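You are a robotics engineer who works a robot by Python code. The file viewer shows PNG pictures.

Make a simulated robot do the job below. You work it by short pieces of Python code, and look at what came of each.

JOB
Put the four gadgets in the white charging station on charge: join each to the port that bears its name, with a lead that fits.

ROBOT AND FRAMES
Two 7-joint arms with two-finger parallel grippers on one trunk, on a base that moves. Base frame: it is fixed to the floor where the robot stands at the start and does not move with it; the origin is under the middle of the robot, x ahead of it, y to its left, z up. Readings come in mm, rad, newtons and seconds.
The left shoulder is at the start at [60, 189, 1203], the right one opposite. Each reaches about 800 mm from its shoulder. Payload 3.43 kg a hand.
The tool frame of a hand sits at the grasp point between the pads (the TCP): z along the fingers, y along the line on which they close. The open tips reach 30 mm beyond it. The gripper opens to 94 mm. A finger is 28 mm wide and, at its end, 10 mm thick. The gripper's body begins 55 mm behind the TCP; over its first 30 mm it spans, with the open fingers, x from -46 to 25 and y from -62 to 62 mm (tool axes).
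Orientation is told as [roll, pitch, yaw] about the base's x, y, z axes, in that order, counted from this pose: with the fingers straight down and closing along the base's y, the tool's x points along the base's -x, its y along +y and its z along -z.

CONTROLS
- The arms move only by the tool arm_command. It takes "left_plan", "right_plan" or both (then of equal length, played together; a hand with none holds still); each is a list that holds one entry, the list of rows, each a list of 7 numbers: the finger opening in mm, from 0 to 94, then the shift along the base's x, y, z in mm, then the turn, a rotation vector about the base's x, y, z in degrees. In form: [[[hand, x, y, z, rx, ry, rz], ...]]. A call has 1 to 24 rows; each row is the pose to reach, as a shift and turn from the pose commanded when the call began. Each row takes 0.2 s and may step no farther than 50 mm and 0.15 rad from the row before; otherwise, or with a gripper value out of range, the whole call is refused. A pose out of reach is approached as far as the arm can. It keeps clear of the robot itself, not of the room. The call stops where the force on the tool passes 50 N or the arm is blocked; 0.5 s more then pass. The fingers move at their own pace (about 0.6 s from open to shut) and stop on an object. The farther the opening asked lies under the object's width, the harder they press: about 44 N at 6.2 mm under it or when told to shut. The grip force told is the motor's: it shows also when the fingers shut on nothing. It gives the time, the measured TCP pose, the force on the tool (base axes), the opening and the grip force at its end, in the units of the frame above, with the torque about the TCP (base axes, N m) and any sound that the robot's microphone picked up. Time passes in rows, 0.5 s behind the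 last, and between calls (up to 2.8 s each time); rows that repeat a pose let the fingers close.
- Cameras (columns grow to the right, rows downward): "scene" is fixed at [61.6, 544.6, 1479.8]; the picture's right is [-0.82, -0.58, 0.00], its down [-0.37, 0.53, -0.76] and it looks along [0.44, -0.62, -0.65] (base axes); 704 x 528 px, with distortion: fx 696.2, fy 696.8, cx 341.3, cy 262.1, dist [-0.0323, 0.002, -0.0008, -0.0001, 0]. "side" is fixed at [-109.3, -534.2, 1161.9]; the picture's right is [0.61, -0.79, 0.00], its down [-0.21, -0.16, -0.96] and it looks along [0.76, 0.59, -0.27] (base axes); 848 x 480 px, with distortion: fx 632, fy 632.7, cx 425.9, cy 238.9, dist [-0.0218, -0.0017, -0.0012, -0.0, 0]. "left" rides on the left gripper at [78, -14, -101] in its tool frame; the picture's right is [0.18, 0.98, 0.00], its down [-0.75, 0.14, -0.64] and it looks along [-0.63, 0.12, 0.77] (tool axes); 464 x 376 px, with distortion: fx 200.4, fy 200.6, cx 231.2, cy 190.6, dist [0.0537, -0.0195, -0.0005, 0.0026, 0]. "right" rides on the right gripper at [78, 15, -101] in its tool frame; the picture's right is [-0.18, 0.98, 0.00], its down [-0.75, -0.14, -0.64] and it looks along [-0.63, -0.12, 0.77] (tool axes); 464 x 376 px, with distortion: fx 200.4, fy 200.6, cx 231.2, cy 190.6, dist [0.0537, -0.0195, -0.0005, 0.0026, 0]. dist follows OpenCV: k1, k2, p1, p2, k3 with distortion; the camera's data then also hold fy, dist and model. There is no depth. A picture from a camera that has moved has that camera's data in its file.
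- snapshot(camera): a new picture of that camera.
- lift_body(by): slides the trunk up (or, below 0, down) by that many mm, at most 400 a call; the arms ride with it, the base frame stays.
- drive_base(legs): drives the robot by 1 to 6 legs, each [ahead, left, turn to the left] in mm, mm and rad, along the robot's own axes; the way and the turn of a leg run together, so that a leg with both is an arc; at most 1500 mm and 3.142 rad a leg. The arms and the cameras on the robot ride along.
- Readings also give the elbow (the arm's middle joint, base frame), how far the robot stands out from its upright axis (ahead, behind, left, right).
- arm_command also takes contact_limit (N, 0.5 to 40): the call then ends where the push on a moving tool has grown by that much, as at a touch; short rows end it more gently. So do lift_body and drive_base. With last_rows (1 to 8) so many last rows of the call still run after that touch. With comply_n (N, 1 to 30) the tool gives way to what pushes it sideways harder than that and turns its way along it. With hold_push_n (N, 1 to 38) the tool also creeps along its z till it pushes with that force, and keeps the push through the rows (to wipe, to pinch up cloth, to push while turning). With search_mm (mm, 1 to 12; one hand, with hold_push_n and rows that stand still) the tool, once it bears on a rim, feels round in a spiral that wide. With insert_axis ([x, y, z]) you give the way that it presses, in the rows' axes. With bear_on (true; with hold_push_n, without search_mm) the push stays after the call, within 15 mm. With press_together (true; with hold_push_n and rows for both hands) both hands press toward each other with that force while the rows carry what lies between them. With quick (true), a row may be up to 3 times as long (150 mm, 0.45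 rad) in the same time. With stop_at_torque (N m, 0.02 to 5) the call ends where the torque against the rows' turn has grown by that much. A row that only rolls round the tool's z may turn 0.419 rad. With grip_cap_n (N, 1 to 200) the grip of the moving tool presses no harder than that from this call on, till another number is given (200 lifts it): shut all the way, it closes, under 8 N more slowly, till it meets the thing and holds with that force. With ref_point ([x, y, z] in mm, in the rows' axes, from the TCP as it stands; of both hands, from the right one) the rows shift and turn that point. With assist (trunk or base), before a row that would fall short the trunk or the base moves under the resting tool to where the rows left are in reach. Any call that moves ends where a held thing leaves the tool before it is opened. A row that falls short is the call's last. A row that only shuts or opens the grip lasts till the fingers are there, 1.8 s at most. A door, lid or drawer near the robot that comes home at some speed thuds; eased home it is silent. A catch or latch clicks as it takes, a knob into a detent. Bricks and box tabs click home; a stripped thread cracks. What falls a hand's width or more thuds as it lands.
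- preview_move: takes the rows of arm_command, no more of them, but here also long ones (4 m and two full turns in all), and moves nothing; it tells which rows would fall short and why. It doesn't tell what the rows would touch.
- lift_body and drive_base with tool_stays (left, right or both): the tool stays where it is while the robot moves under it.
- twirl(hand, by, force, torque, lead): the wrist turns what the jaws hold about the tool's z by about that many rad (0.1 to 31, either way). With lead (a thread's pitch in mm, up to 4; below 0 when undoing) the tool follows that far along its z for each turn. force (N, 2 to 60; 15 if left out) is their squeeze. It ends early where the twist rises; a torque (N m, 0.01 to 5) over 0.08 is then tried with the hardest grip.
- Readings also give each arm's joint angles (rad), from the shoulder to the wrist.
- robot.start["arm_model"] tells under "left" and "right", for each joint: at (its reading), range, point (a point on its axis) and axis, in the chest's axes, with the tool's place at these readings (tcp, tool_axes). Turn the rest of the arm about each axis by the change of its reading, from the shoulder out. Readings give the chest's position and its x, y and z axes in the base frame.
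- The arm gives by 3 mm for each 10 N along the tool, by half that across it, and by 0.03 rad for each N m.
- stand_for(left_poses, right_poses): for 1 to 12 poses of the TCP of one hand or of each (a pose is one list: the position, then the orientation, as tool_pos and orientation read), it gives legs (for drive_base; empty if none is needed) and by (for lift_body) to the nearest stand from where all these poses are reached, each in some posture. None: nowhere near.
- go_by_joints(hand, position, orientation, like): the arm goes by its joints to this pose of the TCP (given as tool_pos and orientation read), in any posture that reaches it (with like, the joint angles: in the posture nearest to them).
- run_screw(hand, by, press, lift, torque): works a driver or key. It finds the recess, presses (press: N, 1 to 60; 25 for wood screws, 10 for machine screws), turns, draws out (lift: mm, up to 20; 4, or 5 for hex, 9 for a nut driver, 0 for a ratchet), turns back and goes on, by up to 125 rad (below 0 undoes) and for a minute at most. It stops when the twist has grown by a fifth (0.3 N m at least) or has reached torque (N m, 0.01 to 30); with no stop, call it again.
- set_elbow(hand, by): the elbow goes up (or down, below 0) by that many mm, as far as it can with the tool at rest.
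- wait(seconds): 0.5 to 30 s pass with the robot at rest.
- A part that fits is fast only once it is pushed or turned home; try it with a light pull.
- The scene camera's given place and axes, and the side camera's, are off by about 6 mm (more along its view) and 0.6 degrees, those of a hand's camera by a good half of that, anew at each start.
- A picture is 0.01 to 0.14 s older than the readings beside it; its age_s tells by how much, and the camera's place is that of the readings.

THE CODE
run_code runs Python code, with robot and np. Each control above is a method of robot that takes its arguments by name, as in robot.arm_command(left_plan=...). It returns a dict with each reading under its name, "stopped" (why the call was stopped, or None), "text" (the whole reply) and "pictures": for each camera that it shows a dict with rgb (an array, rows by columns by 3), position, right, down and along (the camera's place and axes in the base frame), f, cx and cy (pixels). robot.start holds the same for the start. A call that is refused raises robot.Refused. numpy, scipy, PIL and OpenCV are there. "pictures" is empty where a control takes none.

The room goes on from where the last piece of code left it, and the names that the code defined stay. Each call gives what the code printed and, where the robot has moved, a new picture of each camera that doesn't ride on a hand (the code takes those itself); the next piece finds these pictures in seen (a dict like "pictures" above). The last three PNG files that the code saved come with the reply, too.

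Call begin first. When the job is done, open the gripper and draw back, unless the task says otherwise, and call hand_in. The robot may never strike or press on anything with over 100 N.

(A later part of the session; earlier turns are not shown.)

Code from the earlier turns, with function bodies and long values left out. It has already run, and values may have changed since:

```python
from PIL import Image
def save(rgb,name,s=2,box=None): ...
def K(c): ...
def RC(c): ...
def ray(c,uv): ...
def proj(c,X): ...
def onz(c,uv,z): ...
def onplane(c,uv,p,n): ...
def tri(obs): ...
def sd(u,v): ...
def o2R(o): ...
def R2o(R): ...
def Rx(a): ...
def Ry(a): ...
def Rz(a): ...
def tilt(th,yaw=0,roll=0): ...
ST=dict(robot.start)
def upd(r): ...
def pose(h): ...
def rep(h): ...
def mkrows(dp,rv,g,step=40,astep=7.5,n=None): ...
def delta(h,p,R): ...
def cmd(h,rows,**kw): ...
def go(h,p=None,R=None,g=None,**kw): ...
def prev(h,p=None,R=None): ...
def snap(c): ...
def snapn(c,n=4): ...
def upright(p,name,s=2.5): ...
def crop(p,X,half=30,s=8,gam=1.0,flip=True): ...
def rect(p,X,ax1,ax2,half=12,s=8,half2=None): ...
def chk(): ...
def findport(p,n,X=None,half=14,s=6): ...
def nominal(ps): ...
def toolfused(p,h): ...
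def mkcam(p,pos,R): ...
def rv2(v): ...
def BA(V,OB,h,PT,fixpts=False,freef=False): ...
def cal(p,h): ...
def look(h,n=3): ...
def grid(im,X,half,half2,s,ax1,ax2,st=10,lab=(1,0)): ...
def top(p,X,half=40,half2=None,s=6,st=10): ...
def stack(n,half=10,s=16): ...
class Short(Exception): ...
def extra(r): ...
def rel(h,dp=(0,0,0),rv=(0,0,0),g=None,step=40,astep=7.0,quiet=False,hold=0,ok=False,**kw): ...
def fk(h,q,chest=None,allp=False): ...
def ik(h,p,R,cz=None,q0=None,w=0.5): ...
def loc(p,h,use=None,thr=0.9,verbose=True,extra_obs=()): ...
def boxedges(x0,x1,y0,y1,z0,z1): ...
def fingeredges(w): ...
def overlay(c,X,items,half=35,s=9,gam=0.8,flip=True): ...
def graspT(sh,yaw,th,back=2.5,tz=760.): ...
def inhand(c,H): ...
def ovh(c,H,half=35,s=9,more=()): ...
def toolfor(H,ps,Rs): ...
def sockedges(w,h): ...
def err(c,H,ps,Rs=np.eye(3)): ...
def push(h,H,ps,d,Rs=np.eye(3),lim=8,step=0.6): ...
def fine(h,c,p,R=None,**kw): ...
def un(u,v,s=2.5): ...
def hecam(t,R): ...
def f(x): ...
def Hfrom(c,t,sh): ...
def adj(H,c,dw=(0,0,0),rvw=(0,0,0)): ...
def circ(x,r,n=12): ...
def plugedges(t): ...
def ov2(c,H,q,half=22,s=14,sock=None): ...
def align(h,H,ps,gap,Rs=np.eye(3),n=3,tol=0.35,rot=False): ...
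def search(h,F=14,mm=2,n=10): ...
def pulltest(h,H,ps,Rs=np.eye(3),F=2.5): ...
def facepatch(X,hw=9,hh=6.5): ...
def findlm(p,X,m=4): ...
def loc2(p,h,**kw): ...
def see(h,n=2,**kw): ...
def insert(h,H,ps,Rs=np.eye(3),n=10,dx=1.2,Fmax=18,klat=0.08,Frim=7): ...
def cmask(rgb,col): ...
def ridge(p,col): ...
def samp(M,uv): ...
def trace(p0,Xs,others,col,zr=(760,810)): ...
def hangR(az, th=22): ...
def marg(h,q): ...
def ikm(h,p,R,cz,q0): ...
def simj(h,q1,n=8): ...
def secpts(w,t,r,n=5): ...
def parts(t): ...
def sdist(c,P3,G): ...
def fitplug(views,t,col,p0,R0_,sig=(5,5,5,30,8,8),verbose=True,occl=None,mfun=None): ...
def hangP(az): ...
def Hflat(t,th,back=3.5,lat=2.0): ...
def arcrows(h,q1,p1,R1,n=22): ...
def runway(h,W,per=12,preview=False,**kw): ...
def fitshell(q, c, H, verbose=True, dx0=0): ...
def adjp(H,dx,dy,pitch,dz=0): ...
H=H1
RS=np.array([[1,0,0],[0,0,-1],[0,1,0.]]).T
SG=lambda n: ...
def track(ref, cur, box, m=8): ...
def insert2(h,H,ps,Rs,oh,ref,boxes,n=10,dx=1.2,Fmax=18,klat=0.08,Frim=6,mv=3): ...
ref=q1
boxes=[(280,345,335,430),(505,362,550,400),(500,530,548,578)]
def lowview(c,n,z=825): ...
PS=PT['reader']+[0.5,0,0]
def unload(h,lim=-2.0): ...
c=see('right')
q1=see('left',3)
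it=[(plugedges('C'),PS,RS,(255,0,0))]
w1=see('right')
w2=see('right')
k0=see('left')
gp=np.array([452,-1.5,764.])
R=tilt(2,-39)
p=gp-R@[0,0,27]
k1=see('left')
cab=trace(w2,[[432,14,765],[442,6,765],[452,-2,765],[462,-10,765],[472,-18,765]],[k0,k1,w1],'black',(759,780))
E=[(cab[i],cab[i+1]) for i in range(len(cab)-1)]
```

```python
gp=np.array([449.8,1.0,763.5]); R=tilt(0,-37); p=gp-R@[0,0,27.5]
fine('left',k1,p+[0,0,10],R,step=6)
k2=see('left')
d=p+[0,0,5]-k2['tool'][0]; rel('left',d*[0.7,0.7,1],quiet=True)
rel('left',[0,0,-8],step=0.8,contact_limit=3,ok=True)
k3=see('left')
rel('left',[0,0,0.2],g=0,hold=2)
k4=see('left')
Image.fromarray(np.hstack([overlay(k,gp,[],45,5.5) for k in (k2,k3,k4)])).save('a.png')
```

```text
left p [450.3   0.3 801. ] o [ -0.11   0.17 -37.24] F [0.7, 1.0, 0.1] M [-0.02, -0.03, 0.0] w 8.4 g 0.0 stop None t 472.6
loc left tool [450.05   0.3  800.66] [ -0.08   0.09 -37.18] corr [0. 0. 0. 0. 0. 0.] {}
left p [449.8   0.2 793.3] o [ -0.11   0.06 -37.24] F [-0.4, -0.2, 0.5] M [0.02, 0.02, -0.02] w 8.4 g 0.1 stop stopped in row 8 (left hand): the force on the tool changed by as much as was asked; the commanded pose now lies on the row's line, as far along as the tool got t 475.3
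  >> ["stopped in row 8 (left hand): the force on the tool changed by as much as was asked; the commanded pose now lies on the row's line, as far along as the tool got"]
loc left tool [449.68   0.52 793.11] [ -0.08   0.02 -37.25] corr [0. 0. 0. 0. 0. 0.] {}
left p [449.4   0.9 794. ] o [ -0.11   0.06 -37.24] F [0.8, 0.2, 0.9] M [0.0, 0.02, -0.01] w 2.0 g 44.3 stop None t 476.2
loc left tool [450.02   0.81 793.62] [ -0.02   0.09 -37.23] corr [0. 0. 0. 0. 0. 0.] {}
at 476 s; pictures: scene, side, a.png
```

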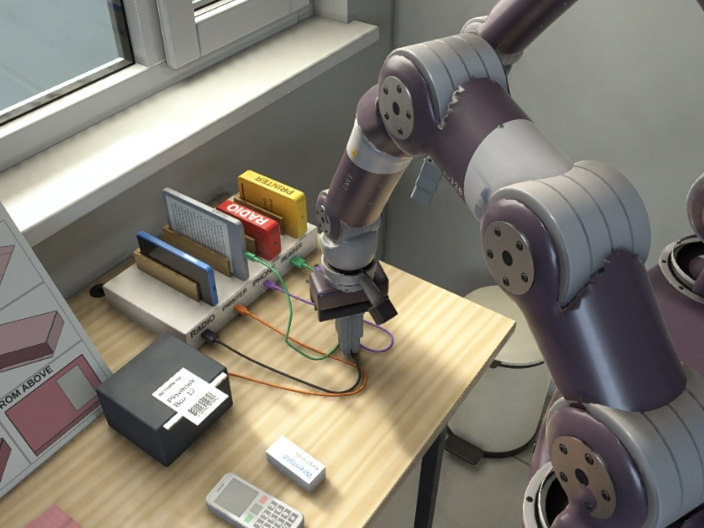

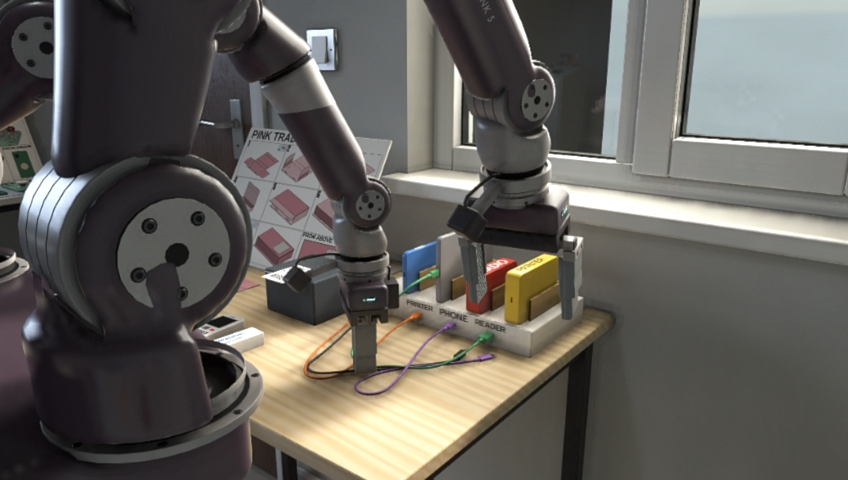

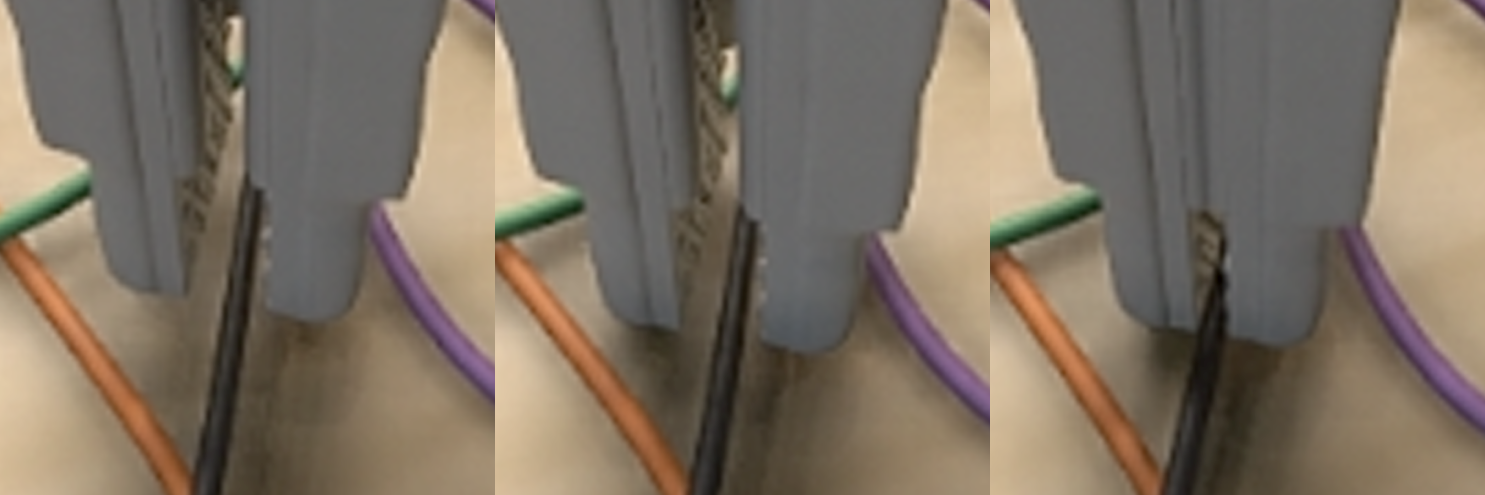

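```python
rel('left',g=5.5,hold=2)
rel('left',[0,0,-6],step=0.6,contact_limit=3,ok=True)
k3=see('left')
rel('left',[0,0,0.2],g=0,hold=2)
k4=see('left')
Image.fromarray(np.hstack([overlay(k,gp,[],45,5.5) for k in (k3,k4)])).save('a.png')
```

```text
left p [449.7   1.1 794.2] o [ -0.11   0.17 -37.24] F [0.0, -0.1, -0.7] M [-0.02, -0.04, 0.0] w 5.0 g 0.1 stop None t 477.0
left p [451.    2.6 793.6] o [ -0.11   0.17 -37.24] F [0.4, 0.3, 0.2] M [0.01, -0.01, 0.04] w 5.0 g 0.0 stop stopped in row 5 (left hand): the force on the tool changed by as much as was asked; the commanded pose now lies on the row's line, as far along as the tool got t 478.6
  >> ["stopped in row 5 (left hand): the force on the tool changed by as much as was asked; the commanded pose now lies on the row's line, as far along as the tool got"]
loc left tool [450.41   2.64 793.44] [ -0.09   0.12 -37.23] corr [0. 0. 0. 0. 0. 0.] {}
left p [449.3   1.3 793.8] o [ -0.11   0.17 -37.24] F [-0.2, -0.1, -0.2] M [0.0, -0.01, -0.01] w 2.7 g 43.7 stop None t 479.3
loc left tool [449.29   1.81 793.67] [ -0.08   0.16 -37.23] corr [0. 0. 0. 0. 0. 0.] {}
at 479 s; pictures: scene, side, a.png
```

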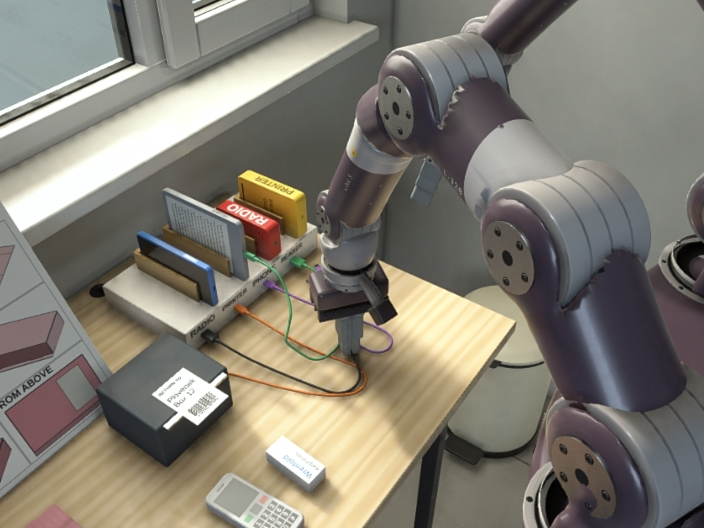

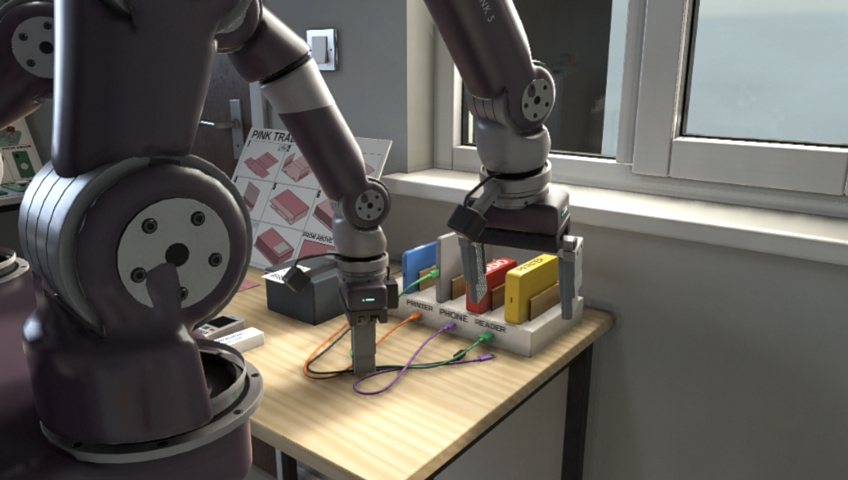

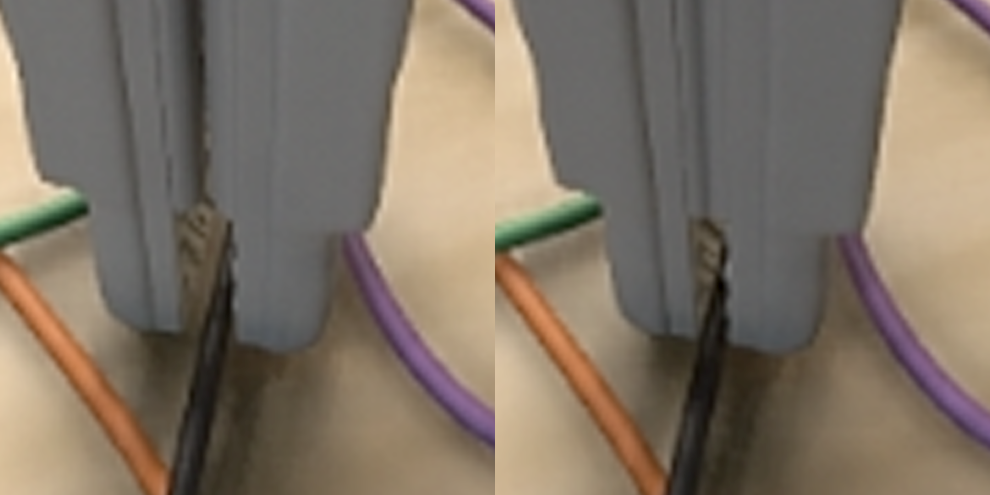

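```python
rel('left',[-3,3,12],step=4)
k5=see('left')
go('right',[430,-130,860],tilt(35,60),step=25)
k6=look('right')
Image.fromarray(np.hstack([overlay(k5,gp+[0,0,10],[],45,7),overlay(k6,gp+[0,0,10],[],45,7)])).save('a.png')
```

```text
left p [446.5   3.9 803.5] o [ -0.11   0.17 -37.24] F [-0.3, 0.0, 0.2] M [0.02, 0.0, -0.02] w 2.7 g 44.2 stop None t 480.4
loc left tool [446.82   3.43 803.32] [ -0.12   0.23 -37.21] corr [0. 0. 0. 0. 0. 0.] {}
right p [ 429.5 -129.3  861.1] o [  0.11 -35.12  59.64] F [0.5, 0.2, 0.0] M [-0.01, 0.03, 0.03] w 93.4 g 0.0 stop None t 483.3
at 483 s; pictures: scene, side, a.png
```

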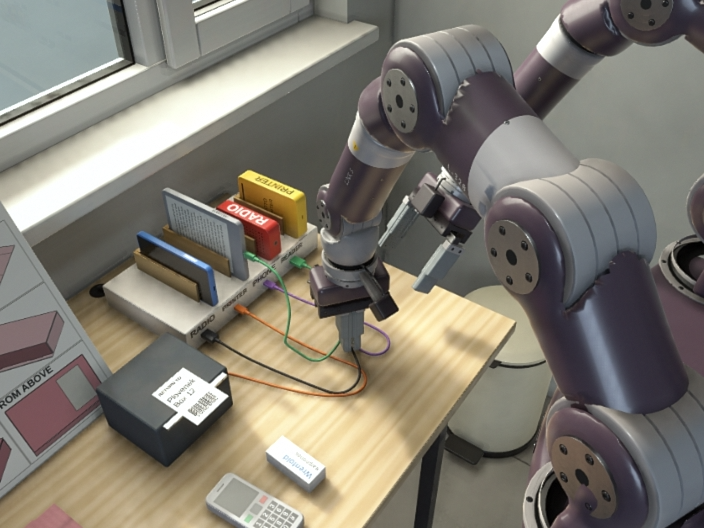

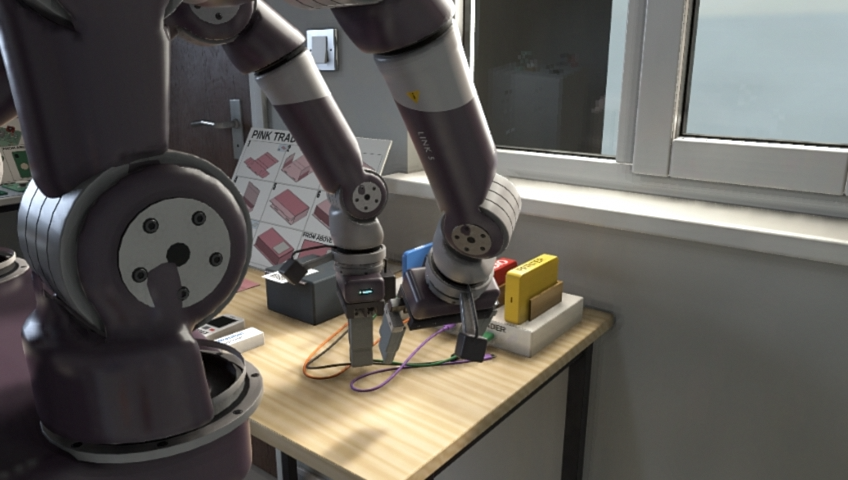

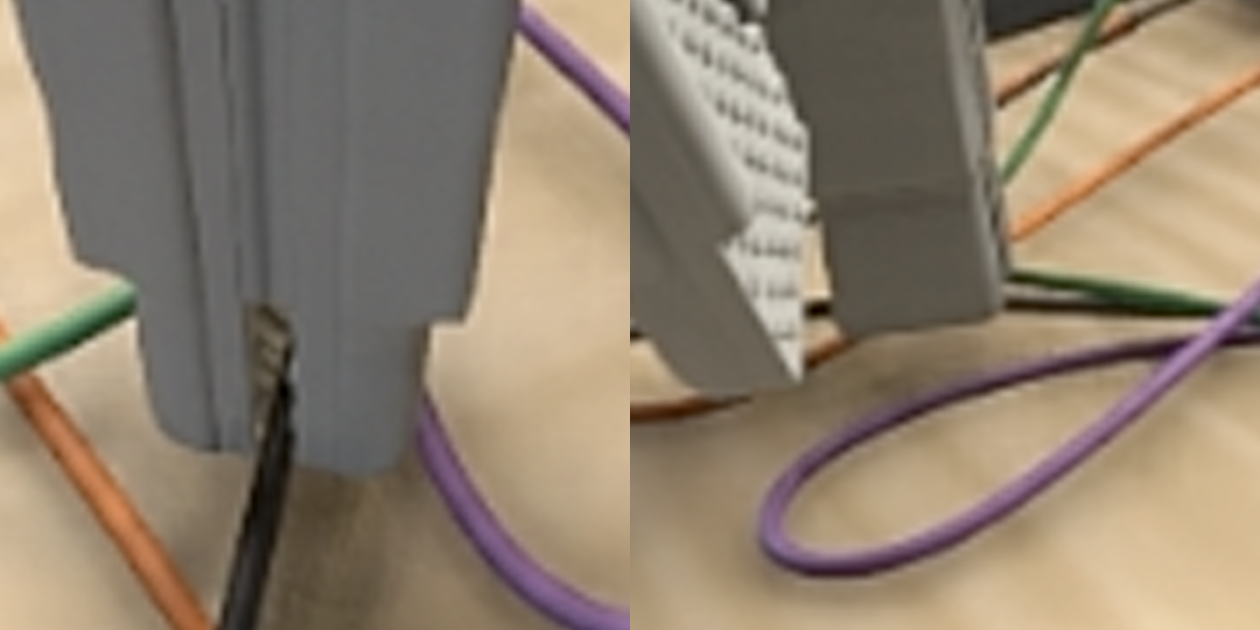

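```python
import inspect
print(pose('left'),pose('right'))
```

```text
(array([446.9,   4.2, 803.7]), array([[-0.8 ,  0.61, -0.  ],
       [ 0.61,  0.8 ,  0.  ],
       [ 0.  , -0.  , -1.  ]])) (array([ 429.5, -129.3,  861.1]), array([[-0.41, -0.86,  0.29],
       [-0.71,  0.5 ,  0.5 ],
       [-0.58,  0.  , -0.82]]))
at 483 s; pictures: none, as the robot has not moved
```

```python
cr=look('right'); upright(cr,'a.png',2.5)
s=snapn('scene',3); save(s['rgb'],'b.png',2)
cl=look('left'); upright(cl,'c.png',2.5)
print(ST.keys())
```

```text
dict_keys(['stopped', 'text', 'clock', 'left_tool_pos', 'left_orientation', 'left_wrist_force', 'left_moment', 'left_gripper_width', 'left_grasp_force', 'left_joint angles', 'left_elbow', 'right_tool_pos', 'right_orientation', 'right_wrist_force', 'right_moment', 'right_gripper_width', 'right_grasp_force', 'right_joint angles', 'right_elbow', 'trunk travel left (down, up)', 'robot x, y, heading', 'stands out', 'chest position', 'chest axes', 'pictures', 'arm_model', "right joints allow a turn about the tool's z of", 'left hand out of reach, approached as far as the arm can', 'right hand out of reach, approached as far as the arm can', 'left_mean force', 'right_mean force', "left joints allow a turn about the tool's z of", 'stopped in row 10 (right hand)', 'heard', 'stopped in row 10 (left hand)', 'stopped in row 4 (left hand)', 'the left tool went since the first touch', 'stopped in row 9 (left hand)', 'stopped in row 5 (left hand)', 'stopped in row 8 (right hand)', 'stopped in row 8 (left hand)'])
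at 483 s; pictures: a.png, b.png, c.png
```

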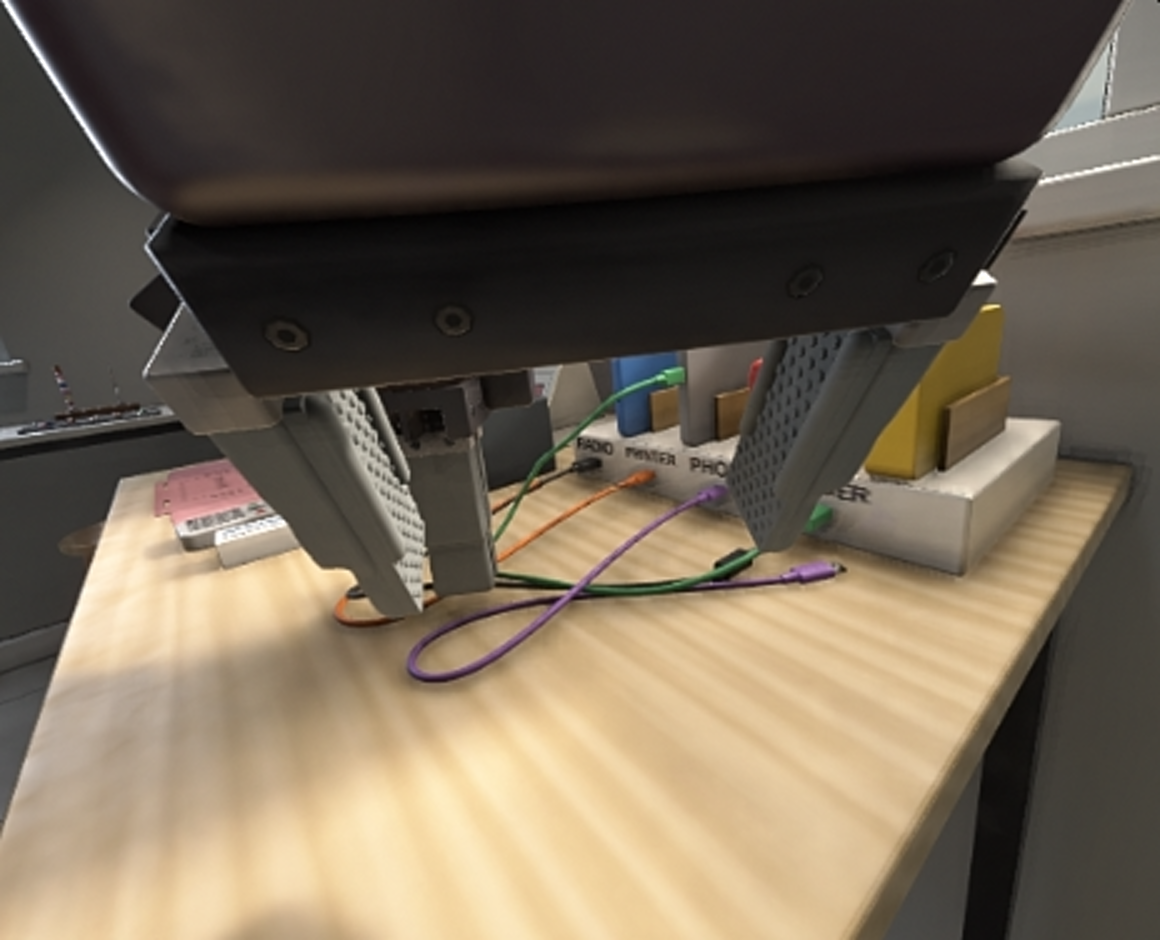

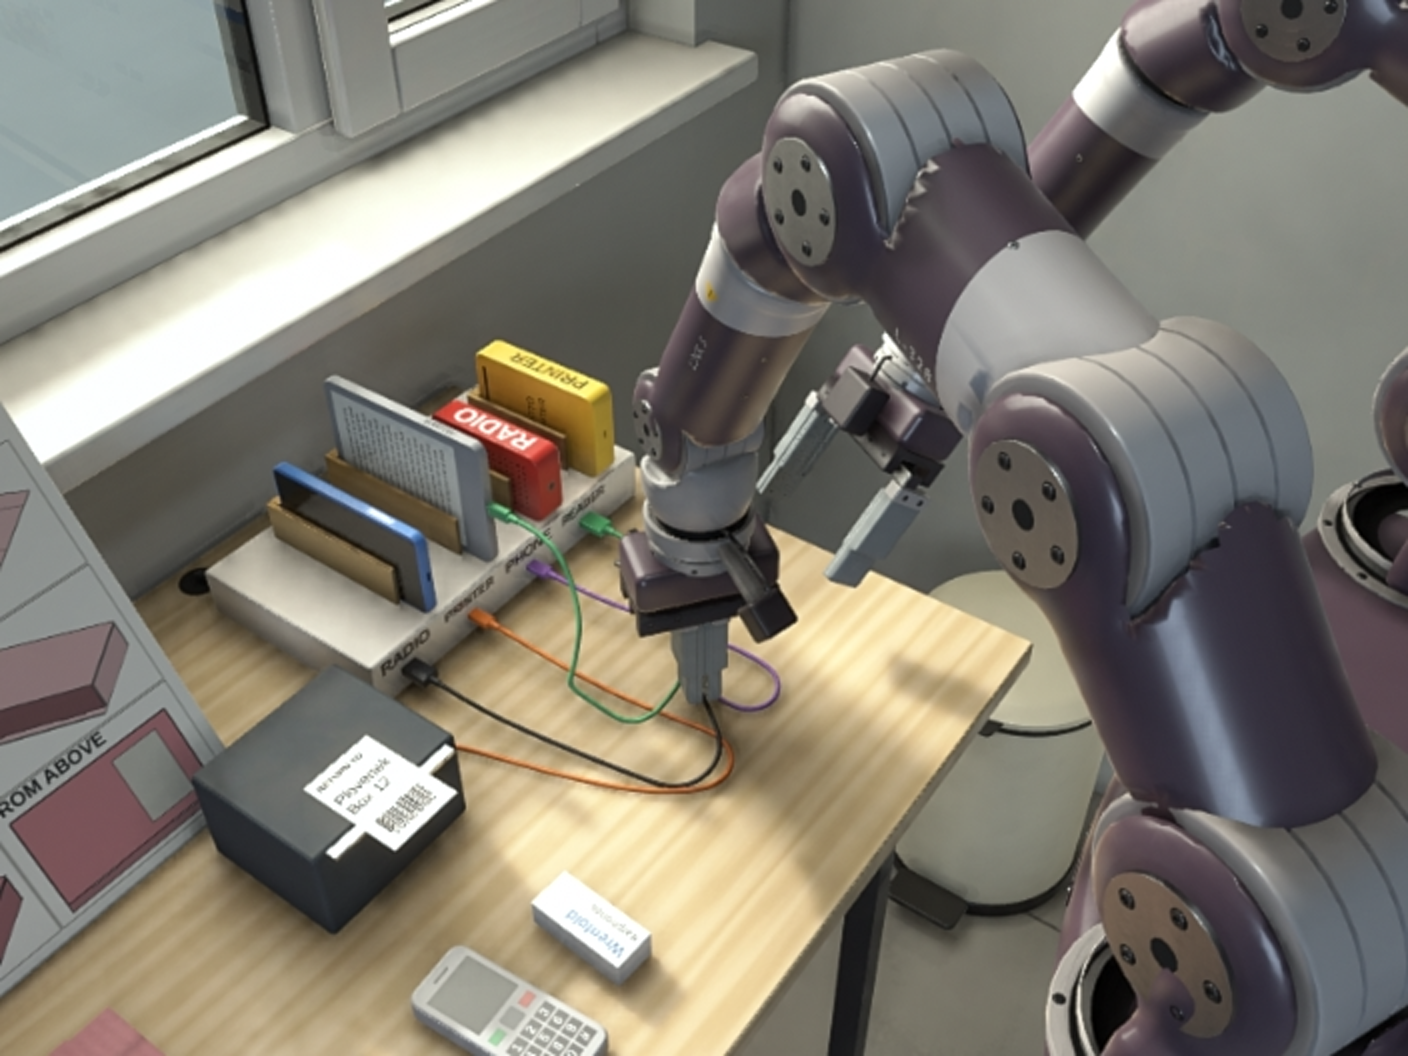

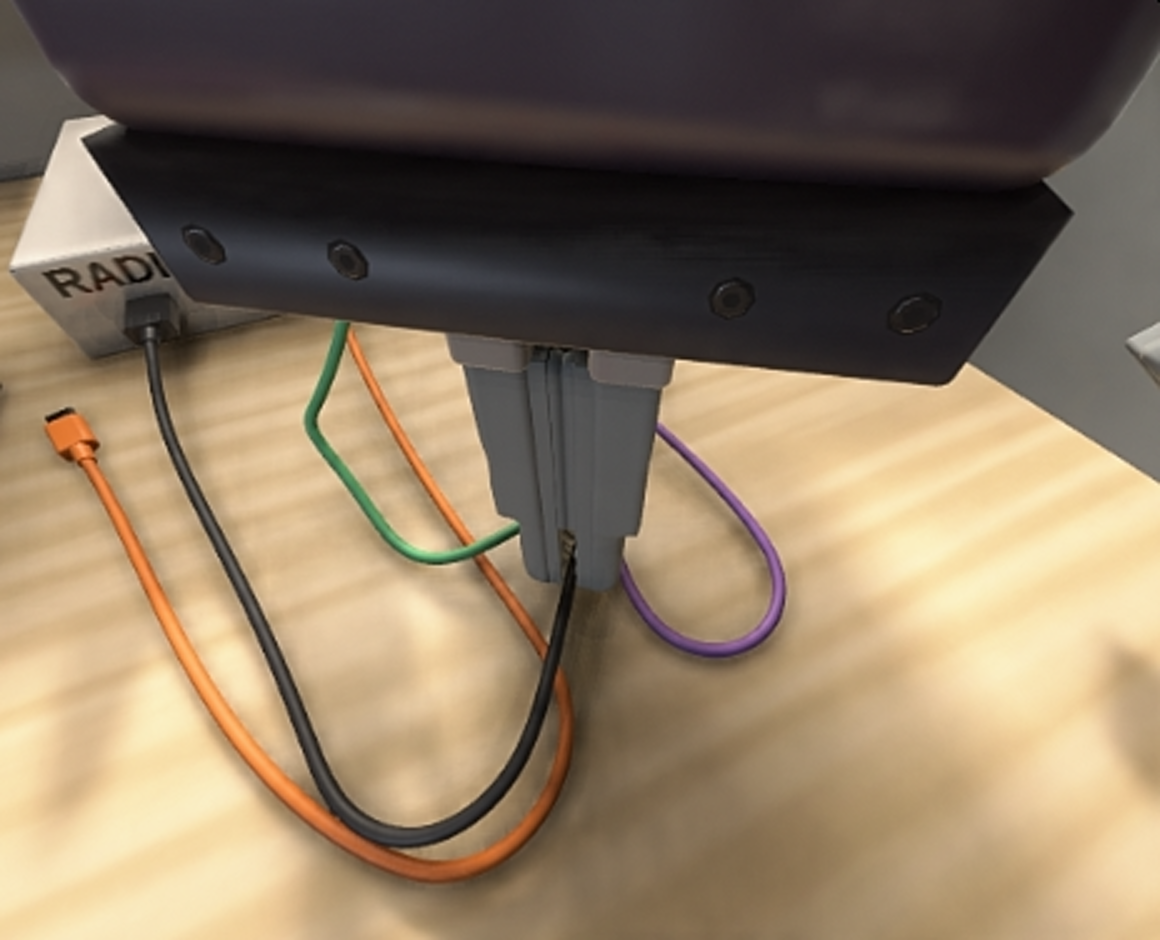

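```python
d=np.array([np.cos(np.radians(155)),np.sin(np.radians(155)),0])
rel('left',d*55+[0,0,6],step=10,contact_limit=4)
cr=look('right'); upright(cr,'a.png',2.5)
cl=look('left'); upright(cl,'c.png',2)
```

```text
left p [395.   26.6 812.5] o [ -0.11   0.17 -37.24] F [-0.3, 0.8, -1.5] M [-0.05, -0.05, 0.03] w 2.7 g 44.1 stop None t 486.0
at 486 s; pictures: scene, side, a.png, c.png
```

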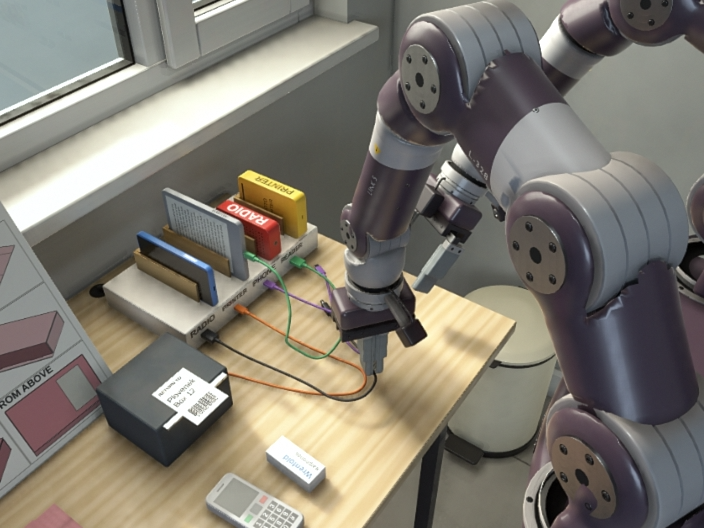

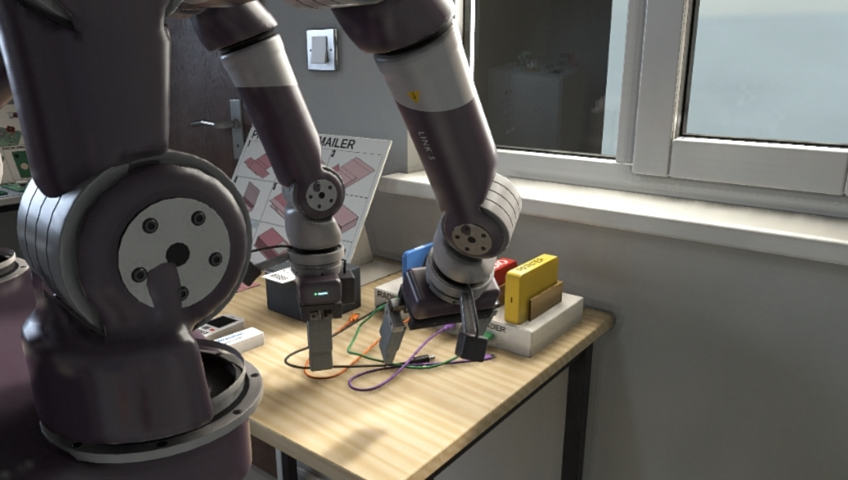

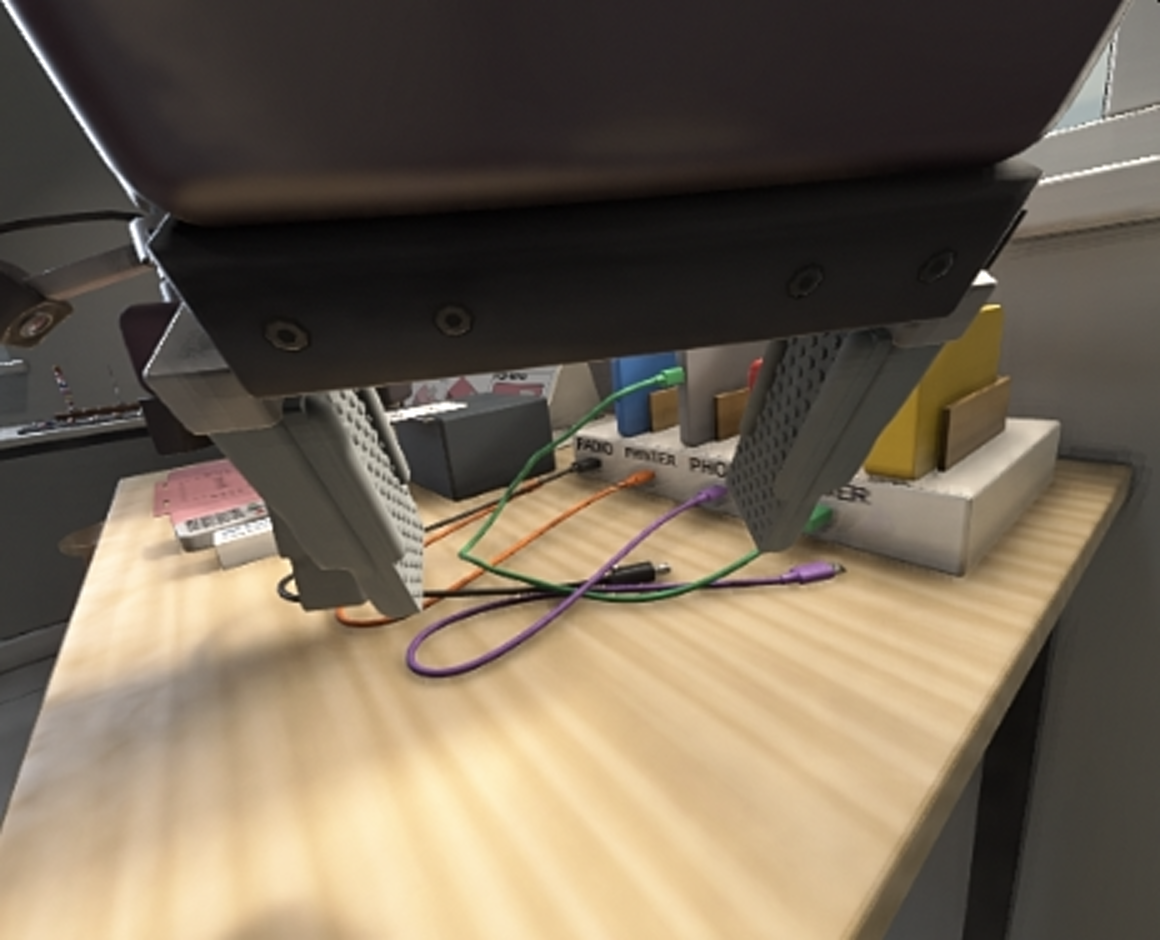

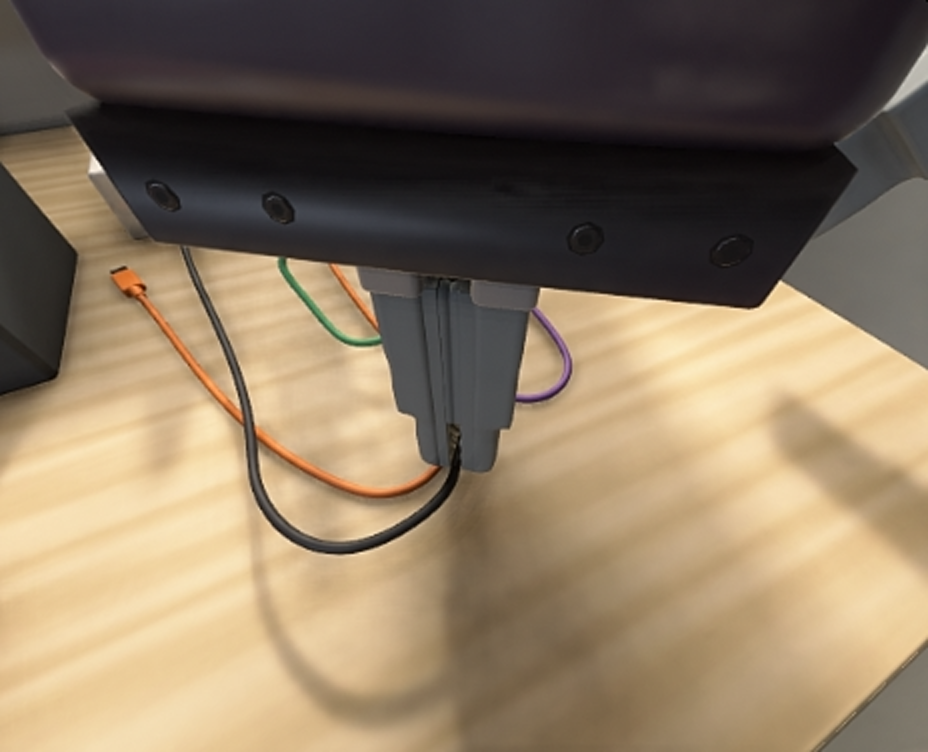

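```python
d=np.array([np.cos(np.radians(162)),np.sin(np.radians(162)),0])
rel('left',d*62+[0,0,2],step=10,contact_limit=4)
cr=look('right'); upright(cr,'a.png',2.5)
s=snapn('scene',3); save(s['rgb'],'b.png',4,(180,230,460,450))
```

```text
left p [352.1  41.8 812.7] o [  0.     0.06 -37.3 ] F [3.2, 0.5, 0.5] M [0.02, -0.09, -0.06] w 2.7 g 44.4 stop stopped in row 7 (left hand): the force on the tool changed by as much as was asked; the commanded pose now lies on the row's line, as far along as the tool got t 489.0
  >> ["stopped in row 7 (left hand): the force on the tool changed by as much as was asked; the commanded pose now lies on the row's line, as far along as the tool got"]
Traceback (most recent call last):
  File "code91", line 3, in <module>
    rel('left',d*62+[0,0,2],step=10,contact_limit=4)
    ~~~^^^^^^^^^^^^^^^^^^^^^^^^^^^^^^^^^^^^^^^^^^^^^
  File "code19", line 17, in rel
    if bad and not ok: raise Short(str(r['stopped'])+str(ex))
                       ^^^^^^^^^^^^^^^^^^^^^^^^^^^^^^^^^^^^^^
Short: stopped in row 7 (left hand): the force on the tool changed by as much as was asked; the commanded pose now lies on the row's line, as far along as the tool got["stopped in row 7 (left hand): the force on the tool changed by as much as was asked; the commanded pose now lies on the row's line, as far along as the tool got"]
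at 489 s; pictures: scene, side
```

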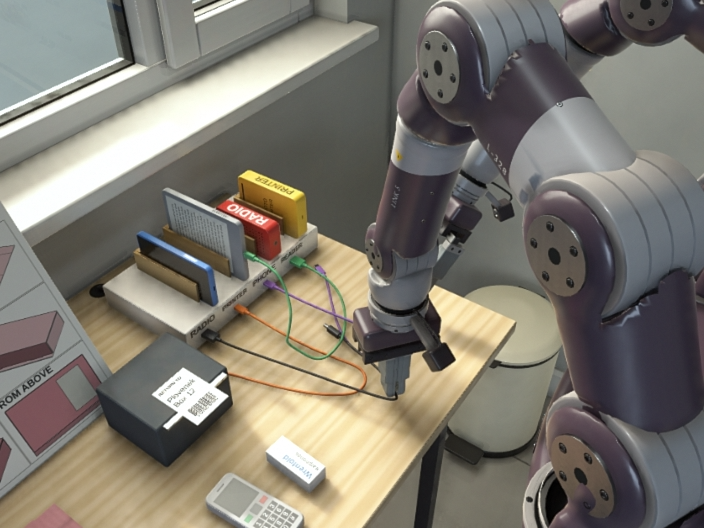

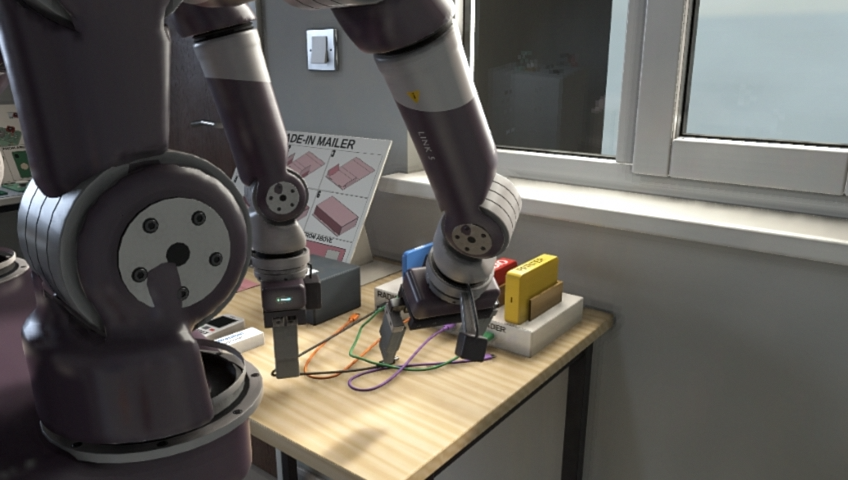

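```python
rel('left',[10,10,0],step=8)
cr=look('right'); upright(cr,'a.png',2.5)
s=snapn('scene',3); save(s['rgb'],'b.png',4,(180,230,460,450))
```

```text
left p [361.7  52.4 814.1] o [ -0.11   0.17 -37.3 ] F [0.5, 0.2, 0.0] M [0.01, -0.04, 0.0] w 2.7 g 44.1 stop None t 489.9
at 490 s; pictures: scene, side, a.png, b.png
```

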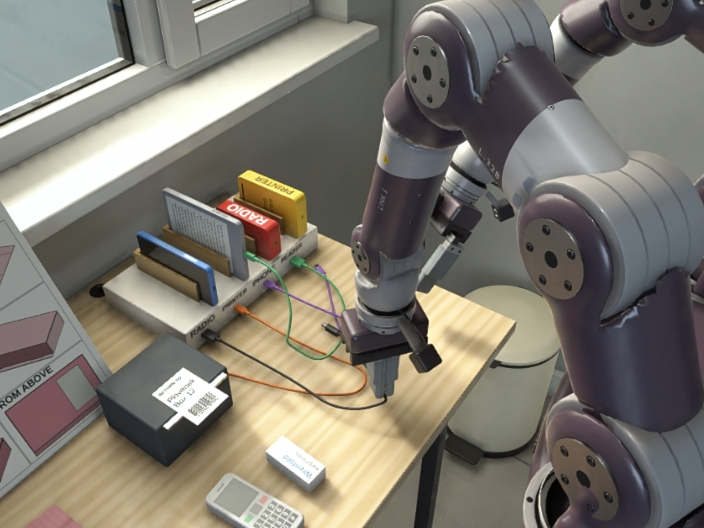

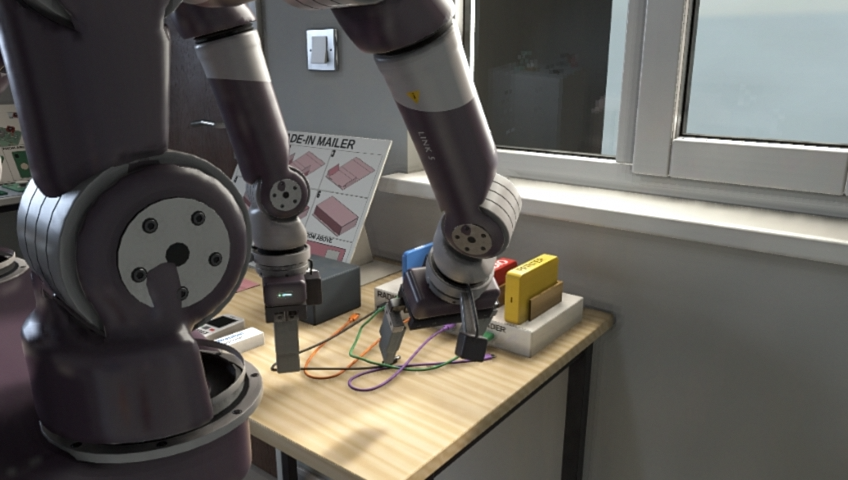

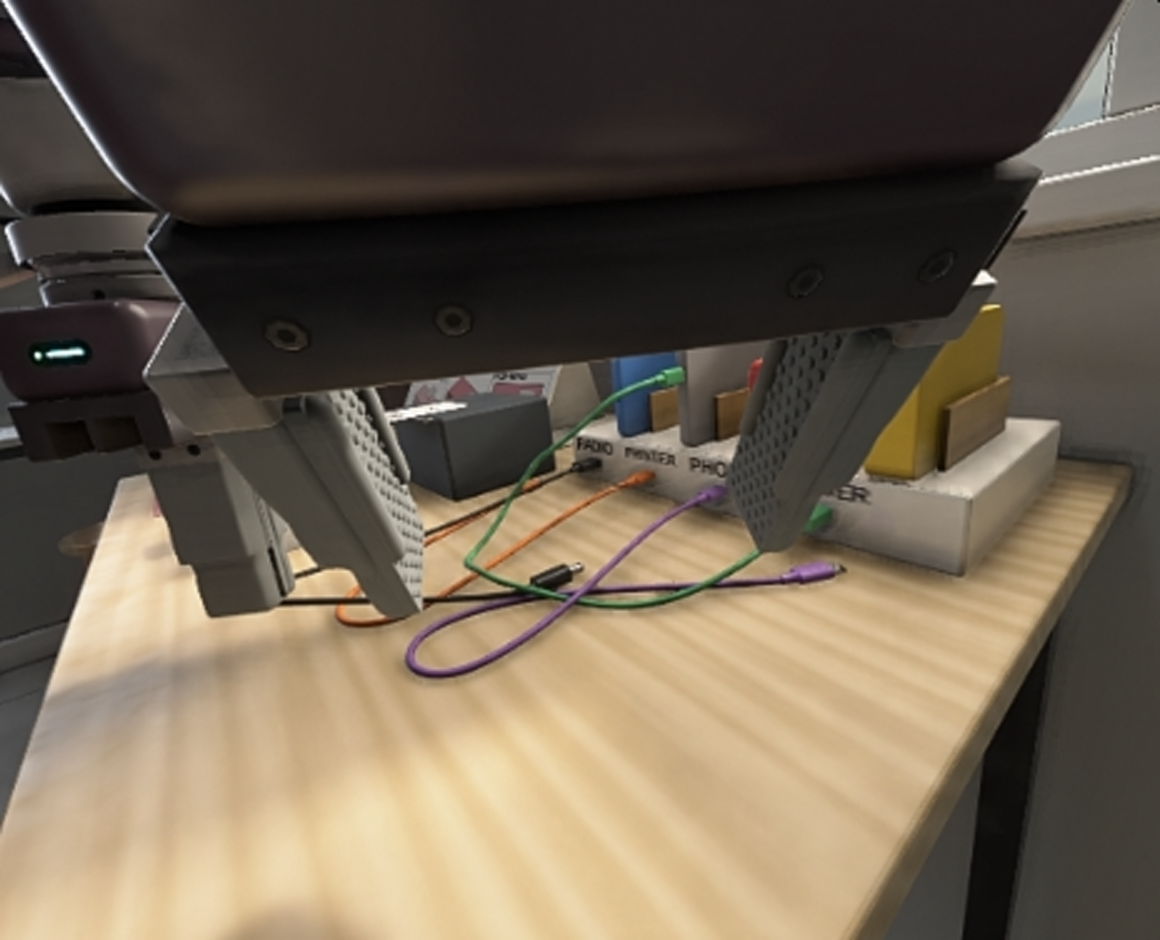

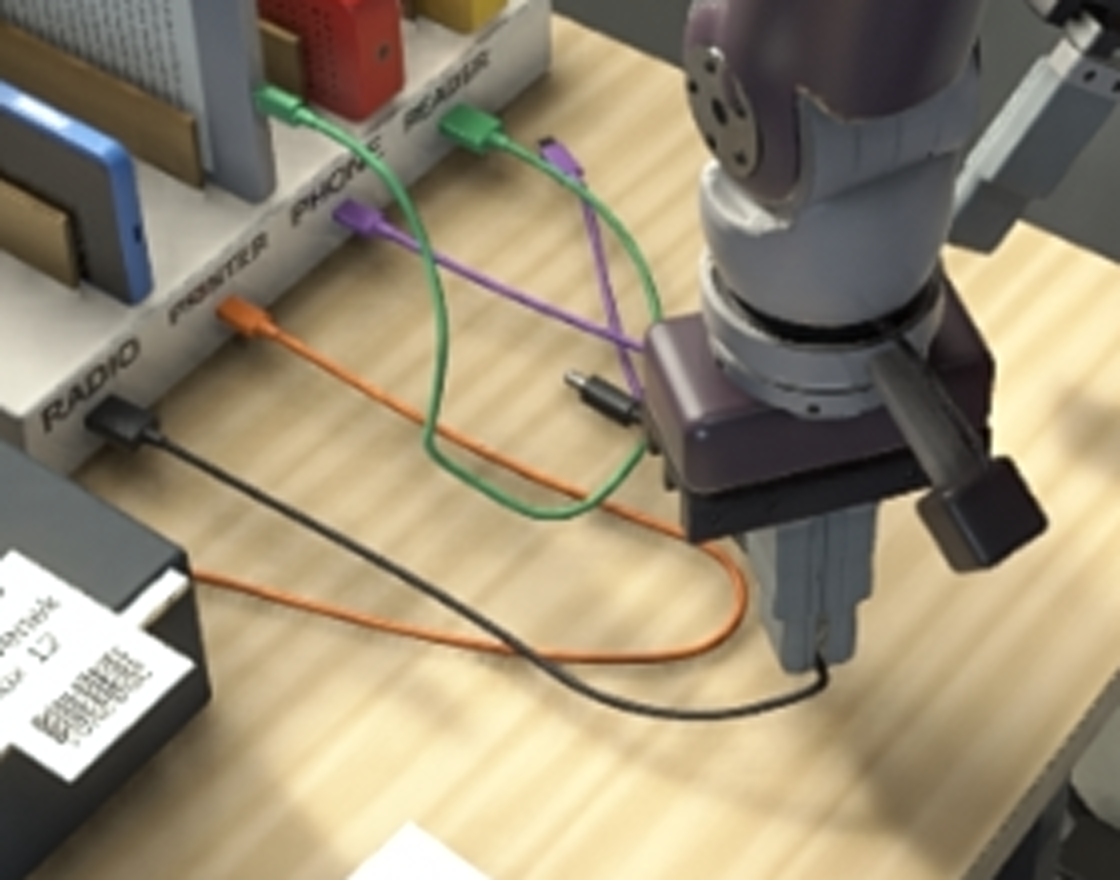

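```python
rel('left',[5,30,35],step=10,contact_limit=3,ok=True)
cr=look('right'); upright(cr,'a.png',2.5)
s=snapn('scene',3); save(s['rgb'],'b.png',4,(180,230,460,450))
```

```text
left p [367.1  81.7 847.4] o [ -0.11   0.17 -37.24] F [-0.2, 0.5, 0.3] M [-0.03, 0.02, 0.01] w 2.8 g 44.3 stop None t 492.3
at 492 s; pictures: scene, side, a.png, b.png
```

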